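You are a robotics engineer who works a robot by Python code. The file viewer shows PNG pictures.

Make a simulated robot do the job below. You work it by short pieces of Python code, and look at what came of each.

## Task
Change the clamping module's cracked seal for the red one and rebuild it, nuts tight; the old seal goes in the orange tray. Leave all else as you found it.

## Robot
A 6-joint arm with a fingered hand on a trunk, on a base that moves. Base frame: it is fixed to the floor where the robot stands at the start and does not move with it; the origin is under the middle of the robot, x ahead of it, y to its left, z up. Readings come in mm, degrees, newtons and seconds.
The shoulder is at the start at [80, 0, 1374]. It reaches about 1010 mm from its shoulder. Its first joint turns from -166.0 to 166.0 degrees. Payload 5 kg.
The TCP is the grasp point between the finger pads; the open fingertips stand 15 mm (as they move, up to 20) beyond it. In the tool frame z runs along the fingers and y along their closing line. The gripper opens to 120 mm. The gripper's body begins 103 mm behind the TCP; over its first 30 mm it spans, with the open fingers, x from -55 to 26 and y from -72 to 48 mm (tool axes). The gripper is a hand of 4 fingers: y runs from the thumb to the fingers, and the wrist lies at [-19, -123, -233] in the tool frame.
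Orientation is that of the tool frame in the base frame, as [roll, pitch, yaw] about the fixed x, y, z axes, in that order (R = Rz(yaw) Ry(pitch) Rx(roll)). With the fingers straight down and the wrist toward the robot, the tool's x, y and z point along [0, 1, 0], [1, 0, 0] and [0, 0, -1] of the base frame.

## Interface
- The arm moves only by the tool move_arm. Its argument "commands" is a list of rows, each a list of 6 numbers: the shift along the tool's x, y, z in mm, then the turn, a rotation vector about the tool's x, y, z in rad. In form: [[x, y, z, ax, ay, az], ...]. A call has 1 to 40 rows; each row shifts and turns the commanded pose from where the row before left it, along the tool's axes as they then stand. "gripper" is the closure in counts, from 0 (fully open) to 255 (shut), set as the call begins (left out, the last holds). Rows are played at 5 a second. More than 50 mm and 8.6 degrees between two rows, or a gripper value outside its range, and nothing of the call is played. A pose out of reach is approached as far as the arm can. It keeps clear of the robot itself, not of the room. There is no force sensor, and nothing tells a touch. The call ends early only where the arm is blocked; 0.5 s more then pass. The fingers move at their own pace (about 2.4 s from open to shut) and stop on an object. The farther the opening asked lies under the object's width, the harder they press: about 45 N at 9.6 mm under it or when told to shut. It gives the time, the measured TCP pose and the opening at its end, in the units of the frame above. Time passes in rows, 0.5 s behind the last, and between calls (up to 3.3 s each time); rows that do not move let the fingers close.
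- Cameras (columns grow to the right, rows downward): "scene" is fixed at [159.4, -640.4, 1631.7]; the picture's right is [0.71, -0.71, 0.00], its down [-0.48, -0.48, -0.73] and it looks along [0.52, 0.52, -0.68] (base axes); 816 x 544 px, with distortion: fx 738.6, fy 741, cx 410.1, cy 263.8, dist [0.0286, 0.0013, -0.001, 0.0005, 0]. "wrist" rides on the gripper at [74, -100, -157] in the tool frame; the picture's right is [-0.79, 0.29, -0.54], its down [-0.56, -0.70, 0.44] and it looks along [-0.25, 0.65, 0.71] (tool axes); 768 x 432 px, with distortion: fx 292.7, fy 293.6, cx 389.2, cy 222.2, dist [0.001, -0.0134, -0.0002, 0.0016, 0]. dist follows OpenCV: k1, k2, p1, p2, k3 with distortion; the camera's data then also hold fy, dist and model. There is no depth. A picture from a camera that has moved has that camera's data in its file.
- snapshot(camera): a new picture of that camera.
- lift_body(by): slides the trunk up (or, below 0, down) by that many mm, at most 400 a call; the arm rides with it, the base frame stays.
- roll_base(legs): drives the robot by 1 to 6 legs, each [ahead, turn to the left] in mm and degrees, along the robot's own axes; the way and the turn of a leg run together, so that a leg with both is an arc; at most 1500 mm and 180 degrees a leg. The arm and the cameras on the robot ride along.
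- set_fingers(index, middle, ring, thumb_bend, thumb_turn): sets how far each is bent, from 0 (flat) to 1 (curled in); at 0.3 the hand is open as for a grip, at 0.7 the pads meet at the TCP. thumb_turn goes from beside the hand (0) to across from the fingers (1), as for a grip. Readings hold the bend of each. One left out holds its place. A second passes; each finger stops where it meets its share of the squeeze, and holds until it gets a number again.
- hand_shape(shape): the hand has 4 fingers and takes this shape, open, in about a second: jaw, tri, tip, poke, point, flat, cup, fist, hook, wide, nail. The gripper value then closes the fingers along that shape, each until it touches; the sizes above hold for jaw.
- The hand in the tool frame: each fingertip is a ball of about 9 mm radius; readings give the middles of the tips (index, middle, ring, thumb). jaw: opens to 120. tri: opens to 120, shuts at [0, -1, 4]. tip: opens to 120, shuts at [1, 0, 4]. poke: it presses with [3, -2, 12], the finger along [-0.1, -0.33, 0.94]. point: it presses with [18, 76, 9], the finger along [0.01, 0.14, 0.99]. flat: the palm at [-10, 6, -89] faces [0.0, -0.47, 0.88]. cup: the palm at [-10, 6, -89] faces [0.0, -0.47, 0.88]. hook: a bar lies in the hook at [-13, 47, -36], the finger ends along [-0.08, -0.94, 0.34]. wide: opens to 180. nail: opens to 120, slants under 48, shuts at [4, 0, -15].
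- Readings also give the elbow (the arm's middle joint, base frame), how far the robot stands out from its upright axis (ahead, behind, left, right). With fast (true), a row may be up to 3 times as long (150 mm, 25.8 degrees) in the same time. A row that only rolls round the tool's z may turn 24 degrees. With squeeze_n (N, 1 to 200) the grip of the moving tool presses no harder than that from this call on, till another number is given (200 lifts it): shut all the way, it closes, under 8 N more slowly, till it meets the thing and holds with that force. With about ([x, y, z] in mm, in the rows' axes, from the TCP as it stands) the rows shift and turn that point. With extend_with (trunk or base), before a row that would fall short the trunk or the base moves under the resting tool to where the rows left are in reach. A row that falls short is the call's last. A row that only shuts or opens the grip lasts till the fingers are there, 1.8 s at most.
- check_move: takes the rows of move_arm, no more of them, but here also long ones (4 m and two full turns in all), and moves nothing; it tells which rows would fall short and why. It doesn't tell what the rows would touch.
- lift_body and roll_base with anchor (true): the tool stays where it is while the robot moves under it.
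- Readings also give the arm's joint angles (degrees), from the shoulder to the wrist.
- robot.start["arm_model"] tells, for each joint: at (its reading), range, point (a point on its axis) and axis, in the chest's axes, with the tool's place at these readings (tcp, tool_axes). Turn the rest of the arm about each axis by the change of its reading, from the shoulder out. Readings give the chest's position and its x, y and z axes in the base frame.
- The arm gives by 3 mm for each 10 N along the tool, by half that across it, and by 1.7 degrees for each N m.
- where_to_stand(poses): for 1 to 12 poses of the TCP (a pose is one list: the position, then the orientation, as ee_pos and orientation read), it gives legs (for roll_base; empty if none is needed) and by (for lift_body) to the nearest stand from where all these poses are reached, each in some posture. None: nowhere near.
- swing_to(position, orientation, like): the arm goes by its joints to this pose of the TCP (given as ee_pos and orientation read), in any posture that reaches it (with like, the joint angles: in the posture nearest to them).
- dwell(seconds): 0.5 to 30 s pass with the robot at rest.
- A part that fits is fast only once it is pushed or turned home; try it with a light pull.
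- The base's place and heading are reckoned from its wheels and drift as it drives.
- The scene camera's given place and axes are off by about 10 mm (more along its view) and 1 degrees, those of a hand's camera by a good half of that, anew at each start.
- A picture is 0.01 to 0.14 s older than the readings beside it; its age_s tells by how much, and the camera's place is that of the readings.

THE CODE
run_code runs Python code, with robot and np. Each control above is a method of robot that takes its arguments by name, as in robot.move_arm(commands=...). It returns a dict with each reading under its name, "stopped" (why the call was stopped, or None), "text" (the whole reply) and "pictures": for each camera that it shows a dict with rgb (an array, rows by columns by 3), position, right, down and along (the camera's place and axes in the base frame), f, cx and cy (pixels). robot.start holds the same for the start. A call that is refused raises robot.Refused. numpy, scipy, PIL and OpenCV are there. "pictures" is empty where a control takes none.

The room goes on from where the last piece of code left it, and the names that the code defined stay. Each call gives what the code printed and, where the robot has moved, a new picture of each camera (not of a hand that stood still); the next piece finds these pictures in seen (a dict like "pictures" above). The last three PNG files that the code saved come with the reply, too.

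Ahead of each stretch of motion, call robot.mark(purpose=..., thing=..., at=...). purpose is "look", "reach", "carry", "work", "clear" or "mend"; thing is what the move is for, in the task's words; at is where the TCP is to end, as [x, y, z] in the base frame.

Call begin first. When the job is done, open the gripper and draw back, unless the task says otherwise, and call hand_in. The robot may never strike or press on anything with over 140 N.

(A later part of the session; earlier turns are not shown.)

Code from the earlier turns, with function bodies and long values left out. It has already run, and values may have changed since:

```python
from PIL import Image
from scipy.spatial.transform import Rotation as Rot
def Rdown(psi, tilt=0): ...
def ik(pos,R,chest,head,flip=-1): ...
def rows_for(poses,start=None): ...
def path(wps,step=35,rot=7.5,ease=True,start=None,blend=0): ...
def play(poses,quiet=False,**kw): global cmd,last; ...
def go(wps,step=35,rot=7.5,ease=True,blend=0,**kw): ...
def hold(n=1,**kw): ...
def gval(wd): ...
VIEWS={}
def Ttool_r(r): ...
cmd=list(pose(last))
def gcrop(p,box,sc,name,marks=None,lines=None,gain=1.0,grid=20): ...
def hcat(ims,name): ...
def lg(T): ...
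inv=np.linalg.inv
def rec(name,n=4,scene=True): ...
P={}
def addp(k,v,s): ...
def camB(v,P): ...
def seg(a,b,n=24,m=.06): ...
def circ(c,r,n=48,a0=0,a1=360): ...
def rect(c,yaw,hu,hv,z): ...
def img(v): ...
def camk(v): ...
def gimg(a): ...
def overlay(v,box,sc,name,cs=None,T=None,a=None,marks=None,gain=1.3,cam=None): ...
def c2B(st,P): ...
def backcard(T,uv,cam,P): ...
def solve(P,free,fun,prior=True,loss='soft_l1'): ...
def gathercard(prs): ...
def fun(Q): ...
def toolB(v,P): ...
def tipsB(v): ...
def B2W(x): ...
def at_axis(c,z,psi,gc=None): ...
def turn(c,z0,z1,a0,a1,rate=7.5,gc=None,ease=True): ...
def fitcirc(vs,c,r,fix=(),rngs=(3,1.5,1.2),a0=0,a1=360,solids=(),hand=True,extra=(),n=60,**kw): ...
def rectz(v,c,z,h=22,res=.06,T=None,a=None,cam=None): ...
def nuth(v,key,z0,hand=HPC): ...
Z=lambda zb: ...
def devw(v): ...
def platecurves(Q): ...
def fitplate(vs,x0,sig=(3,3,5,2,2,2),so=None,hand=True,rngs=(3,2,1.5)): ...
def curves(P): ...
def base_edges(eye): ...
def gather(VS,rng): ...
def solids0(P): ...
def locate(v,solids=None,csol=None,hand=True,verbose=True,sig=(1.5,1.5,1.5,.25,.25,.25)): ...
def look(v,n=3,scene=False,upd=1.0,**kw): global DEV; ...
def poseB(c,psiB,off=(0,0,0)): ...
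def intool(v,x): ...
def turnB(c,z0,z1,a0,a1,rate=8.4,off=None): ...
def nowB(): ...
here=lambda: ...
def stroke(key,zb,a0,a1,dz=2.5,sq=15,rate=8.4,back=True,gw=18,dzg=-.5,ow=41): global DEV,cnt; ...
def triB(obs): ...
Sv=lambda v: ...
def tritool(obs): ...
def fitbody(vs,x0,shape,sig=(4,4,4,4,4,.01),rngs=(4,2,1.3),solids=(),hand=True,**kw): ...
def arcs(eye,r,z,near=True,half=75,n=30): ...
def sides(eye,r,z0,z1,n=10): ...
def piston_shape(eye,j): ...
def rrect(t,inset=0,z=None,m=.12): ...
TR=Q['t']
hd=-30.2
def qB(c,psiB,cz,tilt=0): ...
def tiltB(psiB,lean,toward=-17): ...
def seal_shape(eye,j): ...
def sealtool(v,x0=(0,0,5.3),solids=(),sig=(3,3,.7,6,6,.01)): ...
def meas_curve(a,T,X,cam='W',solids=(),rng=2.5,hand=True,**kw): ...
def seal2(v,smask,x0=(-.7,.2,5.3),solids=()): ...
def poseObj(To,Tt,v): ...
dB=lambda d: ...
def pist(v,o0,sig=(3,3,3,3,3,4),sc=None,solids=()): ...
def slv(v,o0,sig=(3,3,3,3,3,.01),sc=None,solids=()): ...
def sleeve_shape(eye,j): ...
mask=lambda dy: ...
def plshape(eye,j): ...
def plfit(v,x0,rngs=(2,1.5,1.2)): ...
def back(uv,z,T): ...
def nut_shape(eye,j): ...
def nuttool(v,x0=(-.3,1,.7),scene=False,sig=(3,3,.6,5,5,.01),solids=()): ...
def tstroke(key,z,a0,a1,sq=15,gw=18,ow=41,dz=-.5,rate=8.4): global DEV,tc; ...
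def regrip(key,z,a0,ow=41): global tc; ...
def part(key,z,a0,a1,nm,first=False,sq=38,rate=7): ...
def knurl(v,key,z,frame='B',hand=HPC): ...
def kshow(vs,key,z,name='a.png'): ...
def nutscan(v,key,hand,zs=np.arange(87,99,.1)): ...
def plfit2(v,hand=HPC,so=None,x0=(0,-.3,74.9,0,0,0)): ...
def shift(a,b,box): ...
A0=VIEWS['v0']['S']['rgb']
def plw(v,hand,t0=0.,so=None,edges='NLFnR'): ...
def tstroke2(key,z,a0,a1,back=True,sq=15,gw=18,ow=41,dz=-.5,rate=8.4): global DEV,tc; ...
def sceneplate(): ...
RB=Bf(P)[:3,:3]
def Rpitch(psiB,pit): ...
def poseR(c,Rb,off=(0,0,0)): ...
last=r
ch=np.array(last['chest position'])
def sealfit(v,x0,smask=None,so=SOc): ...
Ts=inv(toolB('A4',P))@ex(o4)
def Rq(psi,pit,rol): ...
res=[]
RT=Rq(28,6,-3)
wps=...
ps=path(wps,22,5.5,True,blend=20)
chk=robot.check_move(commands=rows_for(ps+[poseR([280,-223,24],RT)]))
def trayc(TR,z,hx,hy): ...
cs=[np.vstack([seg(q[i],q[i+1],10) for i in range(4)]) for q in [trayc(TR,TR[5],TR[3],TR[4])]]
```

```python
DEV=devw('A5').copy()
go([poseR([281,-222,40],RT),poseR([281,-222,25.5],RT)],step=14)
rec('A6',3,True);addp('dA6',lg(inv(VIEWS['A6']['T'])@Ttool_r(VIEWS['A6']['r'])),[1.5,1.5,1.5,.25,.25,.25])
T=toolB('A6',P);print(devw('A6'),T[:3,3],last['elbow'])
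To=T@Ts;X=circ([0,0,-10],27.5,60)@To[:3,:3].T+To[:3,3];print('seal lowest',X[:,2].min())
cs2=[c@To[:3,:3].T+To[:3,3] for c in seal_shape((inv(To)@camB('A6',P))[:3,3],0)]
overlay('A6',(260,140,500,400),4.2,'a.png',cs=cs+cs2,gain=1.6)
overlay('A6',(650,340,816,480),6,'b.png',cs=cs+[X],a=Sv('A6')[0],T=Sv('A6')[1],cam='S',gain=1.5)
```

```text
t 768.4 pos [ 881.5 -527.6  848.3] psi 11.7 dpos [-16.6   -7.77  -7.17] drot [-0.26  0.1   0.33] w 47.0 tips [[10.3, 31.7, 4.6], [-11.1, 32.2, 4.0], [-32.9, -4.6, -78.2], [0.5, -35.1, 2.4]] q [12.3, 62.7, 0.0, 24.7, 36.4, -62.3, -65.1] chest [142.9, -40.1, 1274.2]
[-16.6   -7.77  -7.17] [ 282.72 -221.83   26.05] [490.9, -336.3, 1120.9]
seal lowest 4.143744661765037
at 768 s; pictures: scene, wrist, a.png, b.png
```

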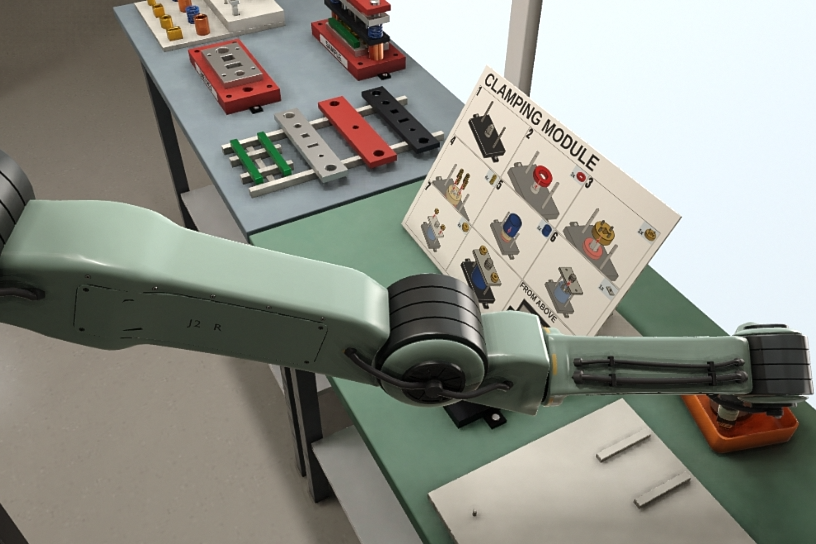

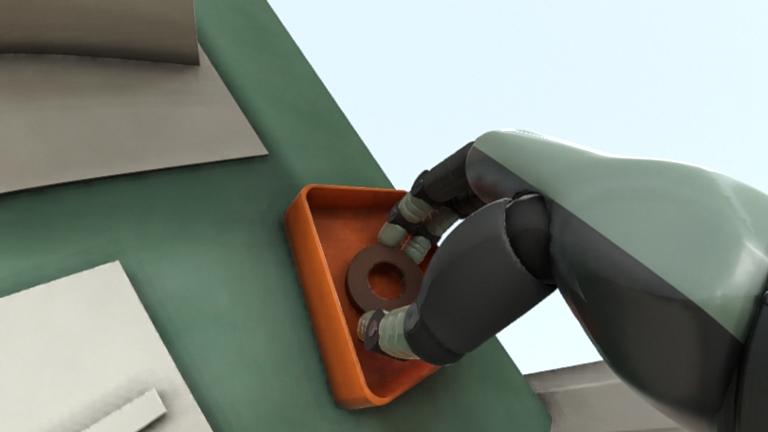

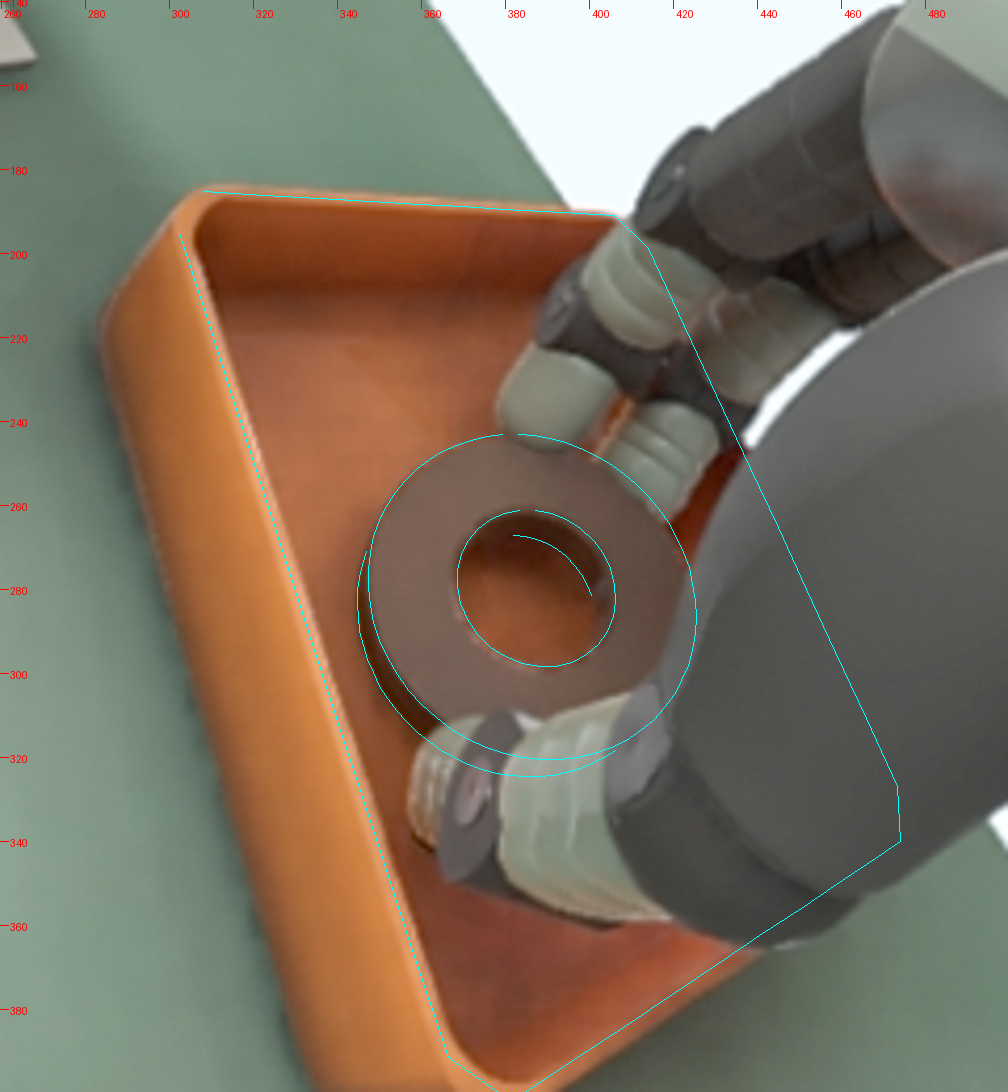

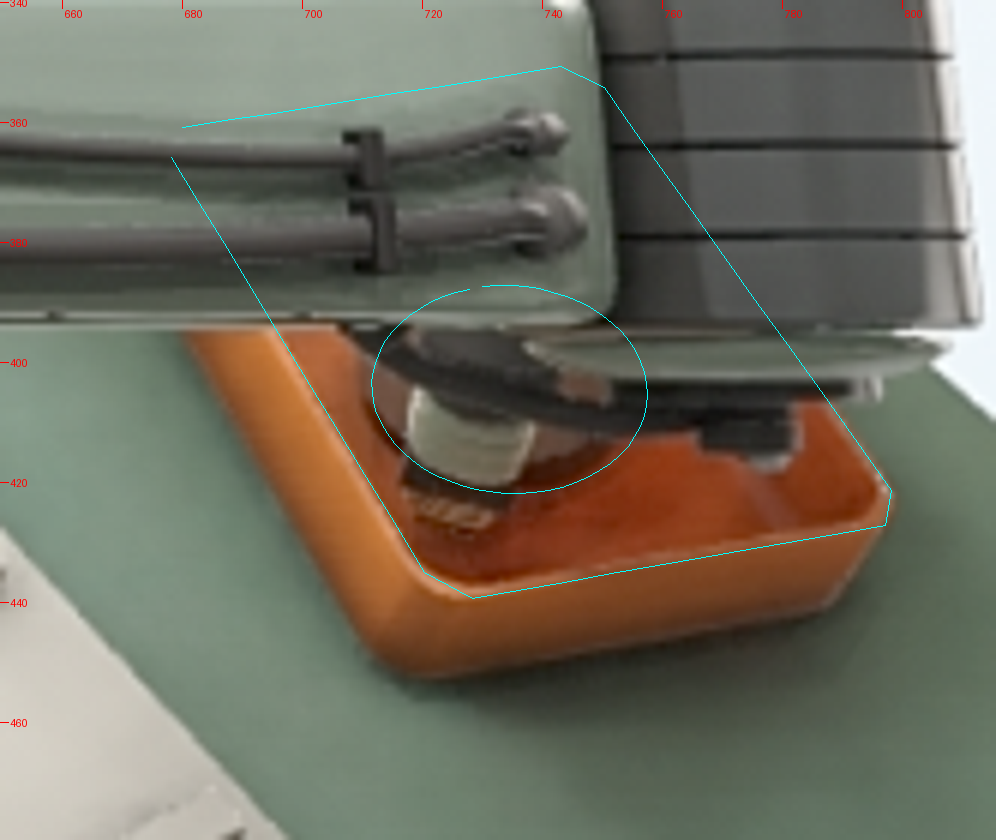

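```python
go([(cmd[0]+dB([0,0,-2.5]),cmd[1])],step=3,quiet=True)
robot.mark(purpose='clear',thing='old seal',at=list(B2W([-40,-240,160])))
hold(2,gripper=gval(62))
go([(cmd[0]+dB([0,0,20]),cmd[1]),(cmd[0]+dB([-3,0,62]),cmd[1])],step=18,quiet=True)
Image.fromarray(robot.snapshot(camera='wrist')['pictures']['wrist']['rgb']).resize((1536,864),Image.BICUBIC).save('a.png')
```

```text
t 770.6 pos [ 881.5 -528.5  843.4] psi 11.7 dpos [-16.6   -8.67  -9.57] drot [-0.08  0.24  0.32] w 62.4 tips [[12.2, 40.7, 4.4], [-11.3, 39.7, 4.8], [-33.0, -8.4, -66.2], [-1.8, -42.7, 3.1]] q [12.3, 63.1, 0.0, 23.2, 36.7, -61.5, -65.8] chest [142.9, -40.1, 1274.2]
at 772 s; pictures: scene, wrist, a.png
```

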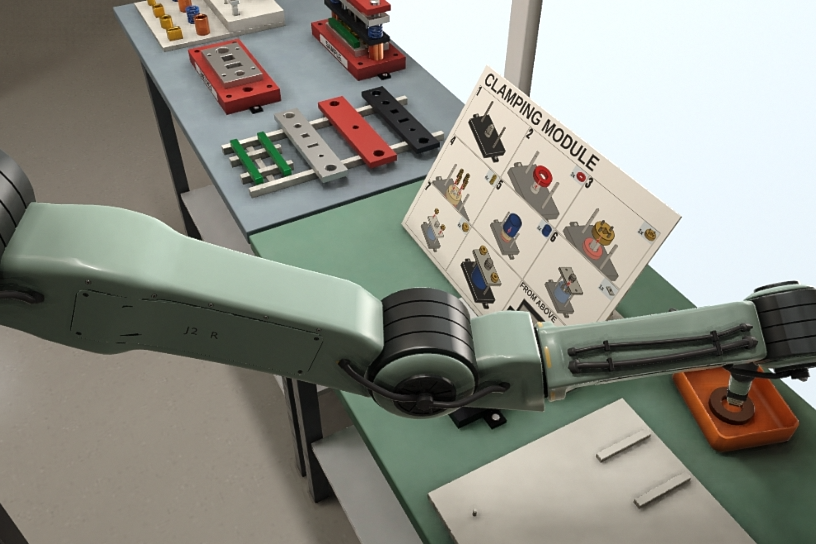

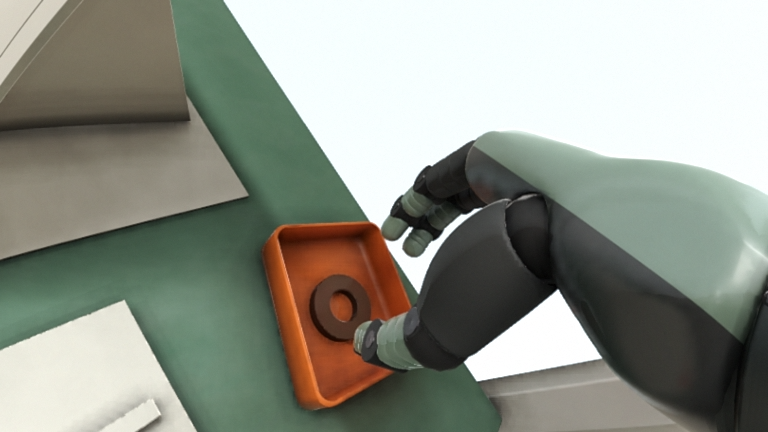

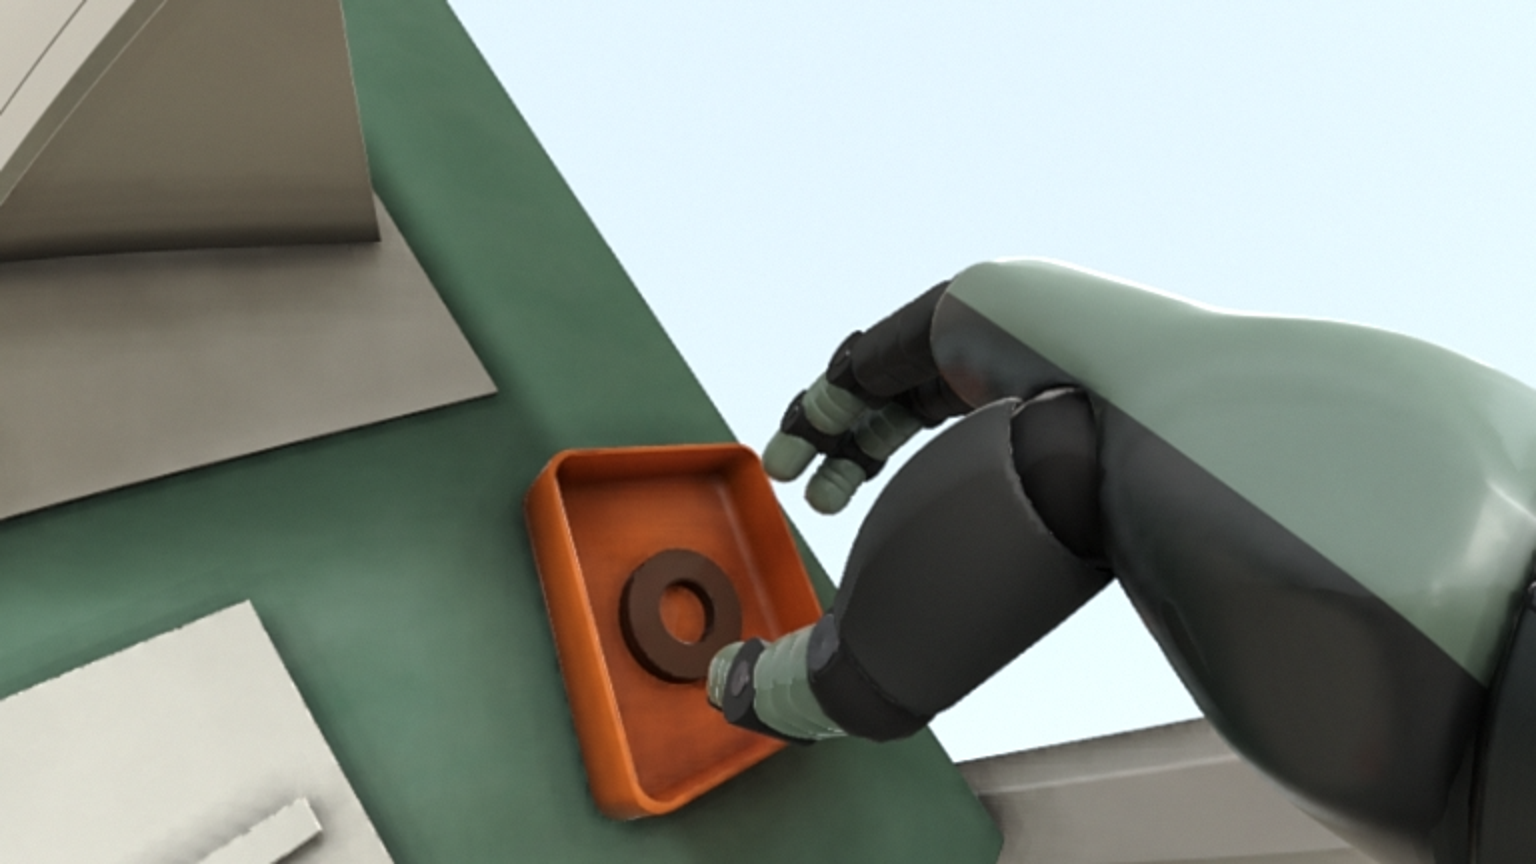

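```python
RE=Rq(8,14,0);print(ik(B2W([0,-270,130]),RB@RE,ch,hd))
ps=path([poseR([150,-255,120],Rq(20,10,-1)),poseR([0,-270,130],RE)],36,7.5,True,blend=25)
print(robot.check_move(commands=rows_for(ps))['text'])
robot.mark(purpose='clear',thing='old seal',at=list(B2W([0,-270,130])))
play(ps,gripper=0,squeeze_n=200)
SOL=None;CSOL=[((-40,-70,14),(40,70,100))]
look('E0',n=6,scene=True)
A1=VIEWS['E0']['S']['rgb']
for nm,bx in [('nutL',(429,293,457,319)),('nutR',(472,346,501,372)),('knob',(450,317,479,348)),('plateL corner',(410,305,428,328)),('plate near R',(457,375,478,394)),('plate far R',(500,350,520,372)),('base',(400,335,440,390)),('card',(510,100,660,300)),('tray L',(668,352,700,400)),('tray R',(760,400,802,452)),('rails',(590,425,700,510))]:
    try: print(nm,shift(A0,A1,bx))
    except Exception as e: print(nm,'-')
hcat([gcrop(A0,(395,280,535,435),6,'a.png',gain=1.4),gcrop(A1,(395,280,535,435),6,'a.png',gain=1.4)],'a.png')
Image.fromarray(np.vstack([A0,A1])).resize((1224,1632),Image.BICUBIC).save('b.png')
Image.fromarray(img('E0')).resize((1536,864),Image.BICUBIC).save('c.png')
```

```text
[  32.61   24.36    0.    114.42   39.77 -100.06  -32.85]
every row is in reach
fingertips at the last pose, as now bent (base frame): [[640.0, -488.0, 957.0], [637.0, -511.0, 957.0], [571.0, -523.0, 1013.0], [559.0, -489.0, 939.0]]
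t 774.3 pos [ 597.1 -492.   951.5] psi -8.5 dpos [-18.12  -6.56  -8.77] drot [-0.22 -0.13  0.03] w 114.1 tips [[12.0, 67.2, 5.9], [-11.4, 68.2, 5.4], [-33.4, -8.2, -64.6], [-0.6, -70.4, 1.8]] q [32.4, 24.1, 0.0, 114.4, 39.5, -99.7, -33.1] chest [143.0, -40.2, 1274.2]
E0 dev [-17.17  -5.26  -8.23] [-0.15 -0.18 -0.09] vs reading [ 1.43  0.86 -0.34] sd [0.1  0.27 0.18] n 86 88 med 0.04 TCP_B [   0.46 -267.59  129.49]
nutL (array([0.06, 0.08], dtype=float32), 0.997)
nutR (array([0.1 , 0.15], dtype=float32), 0.996)
knob (array([0.12, 0.34], dtype=float32), 0.972)
plateL corner (array([0.28, 0.02], dtype=float32), 0.956)
plate near R (array([-0.26,  0.34], dtype=float32), 0.999)
plate far R (array([0.08, 0.52], dtype=float32), 0.989)
base (array([0.05, 0.02], dtype=float32), 0.999)
card (array([ 0., -0.], dtype=float32), 1.0)
tray L (array([ 0.72, -0.87], dtype=float32), 0.996)
tray R (array([ 0.57, -0.38], dtype=float32), 0.991)
rails (array([23.76, 23.88], dtype=float32), 0.469)
at 774 s; pictures: scene, wrist, a.png, b.png, c.png
```

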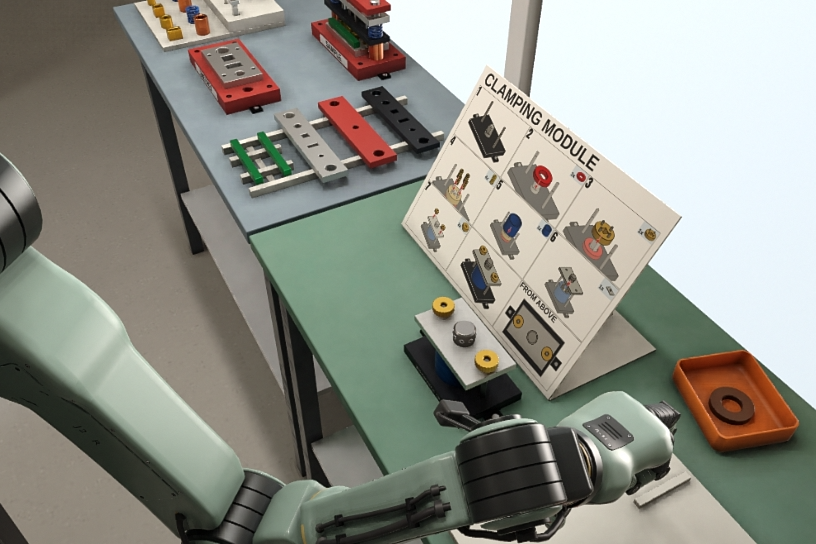

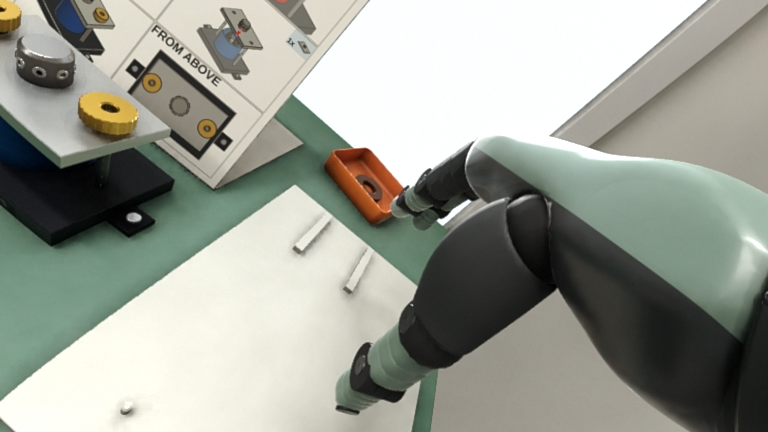

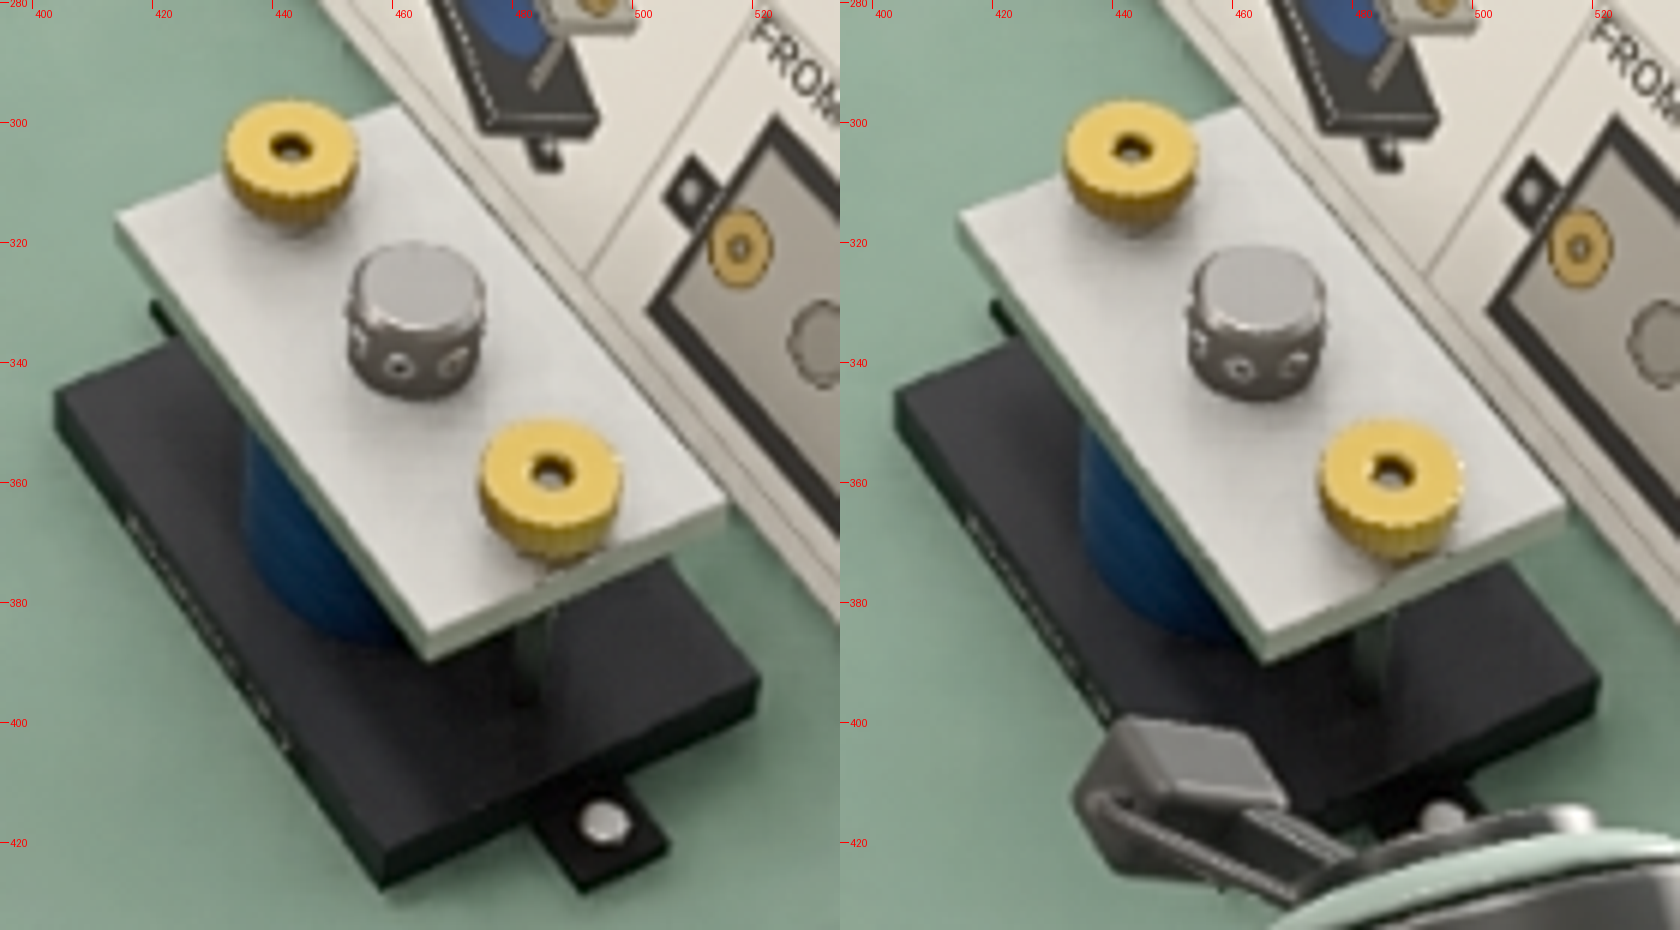

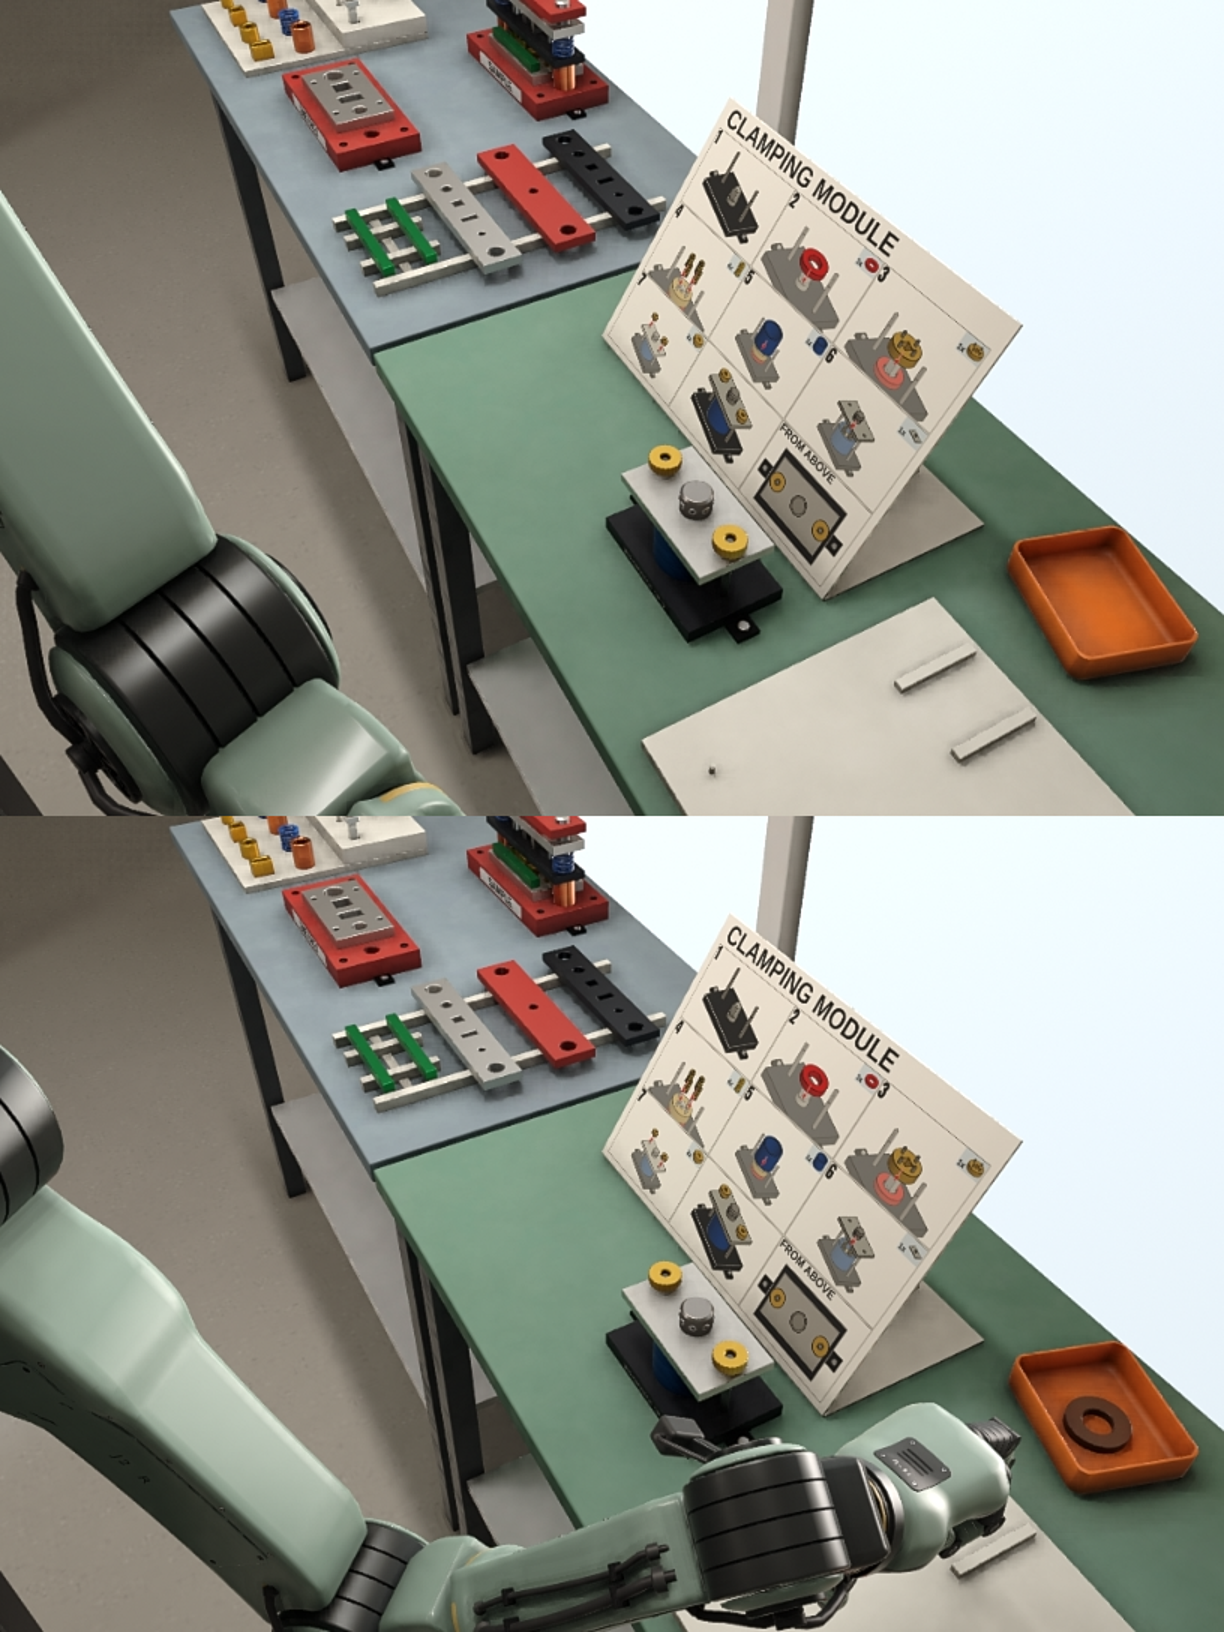

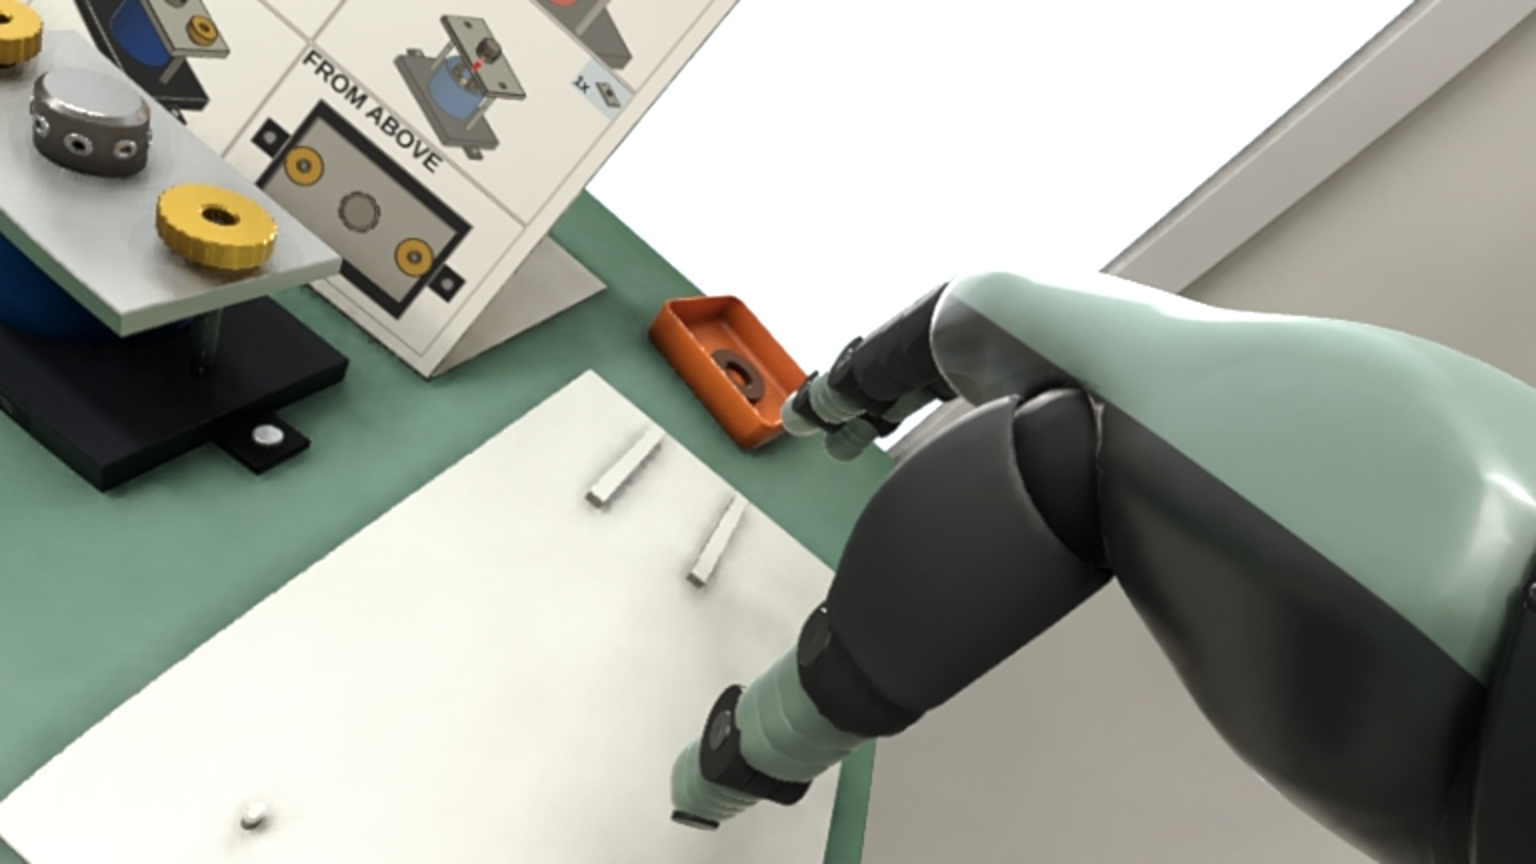

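Request:
hand_in()

```text
Handed in.
```

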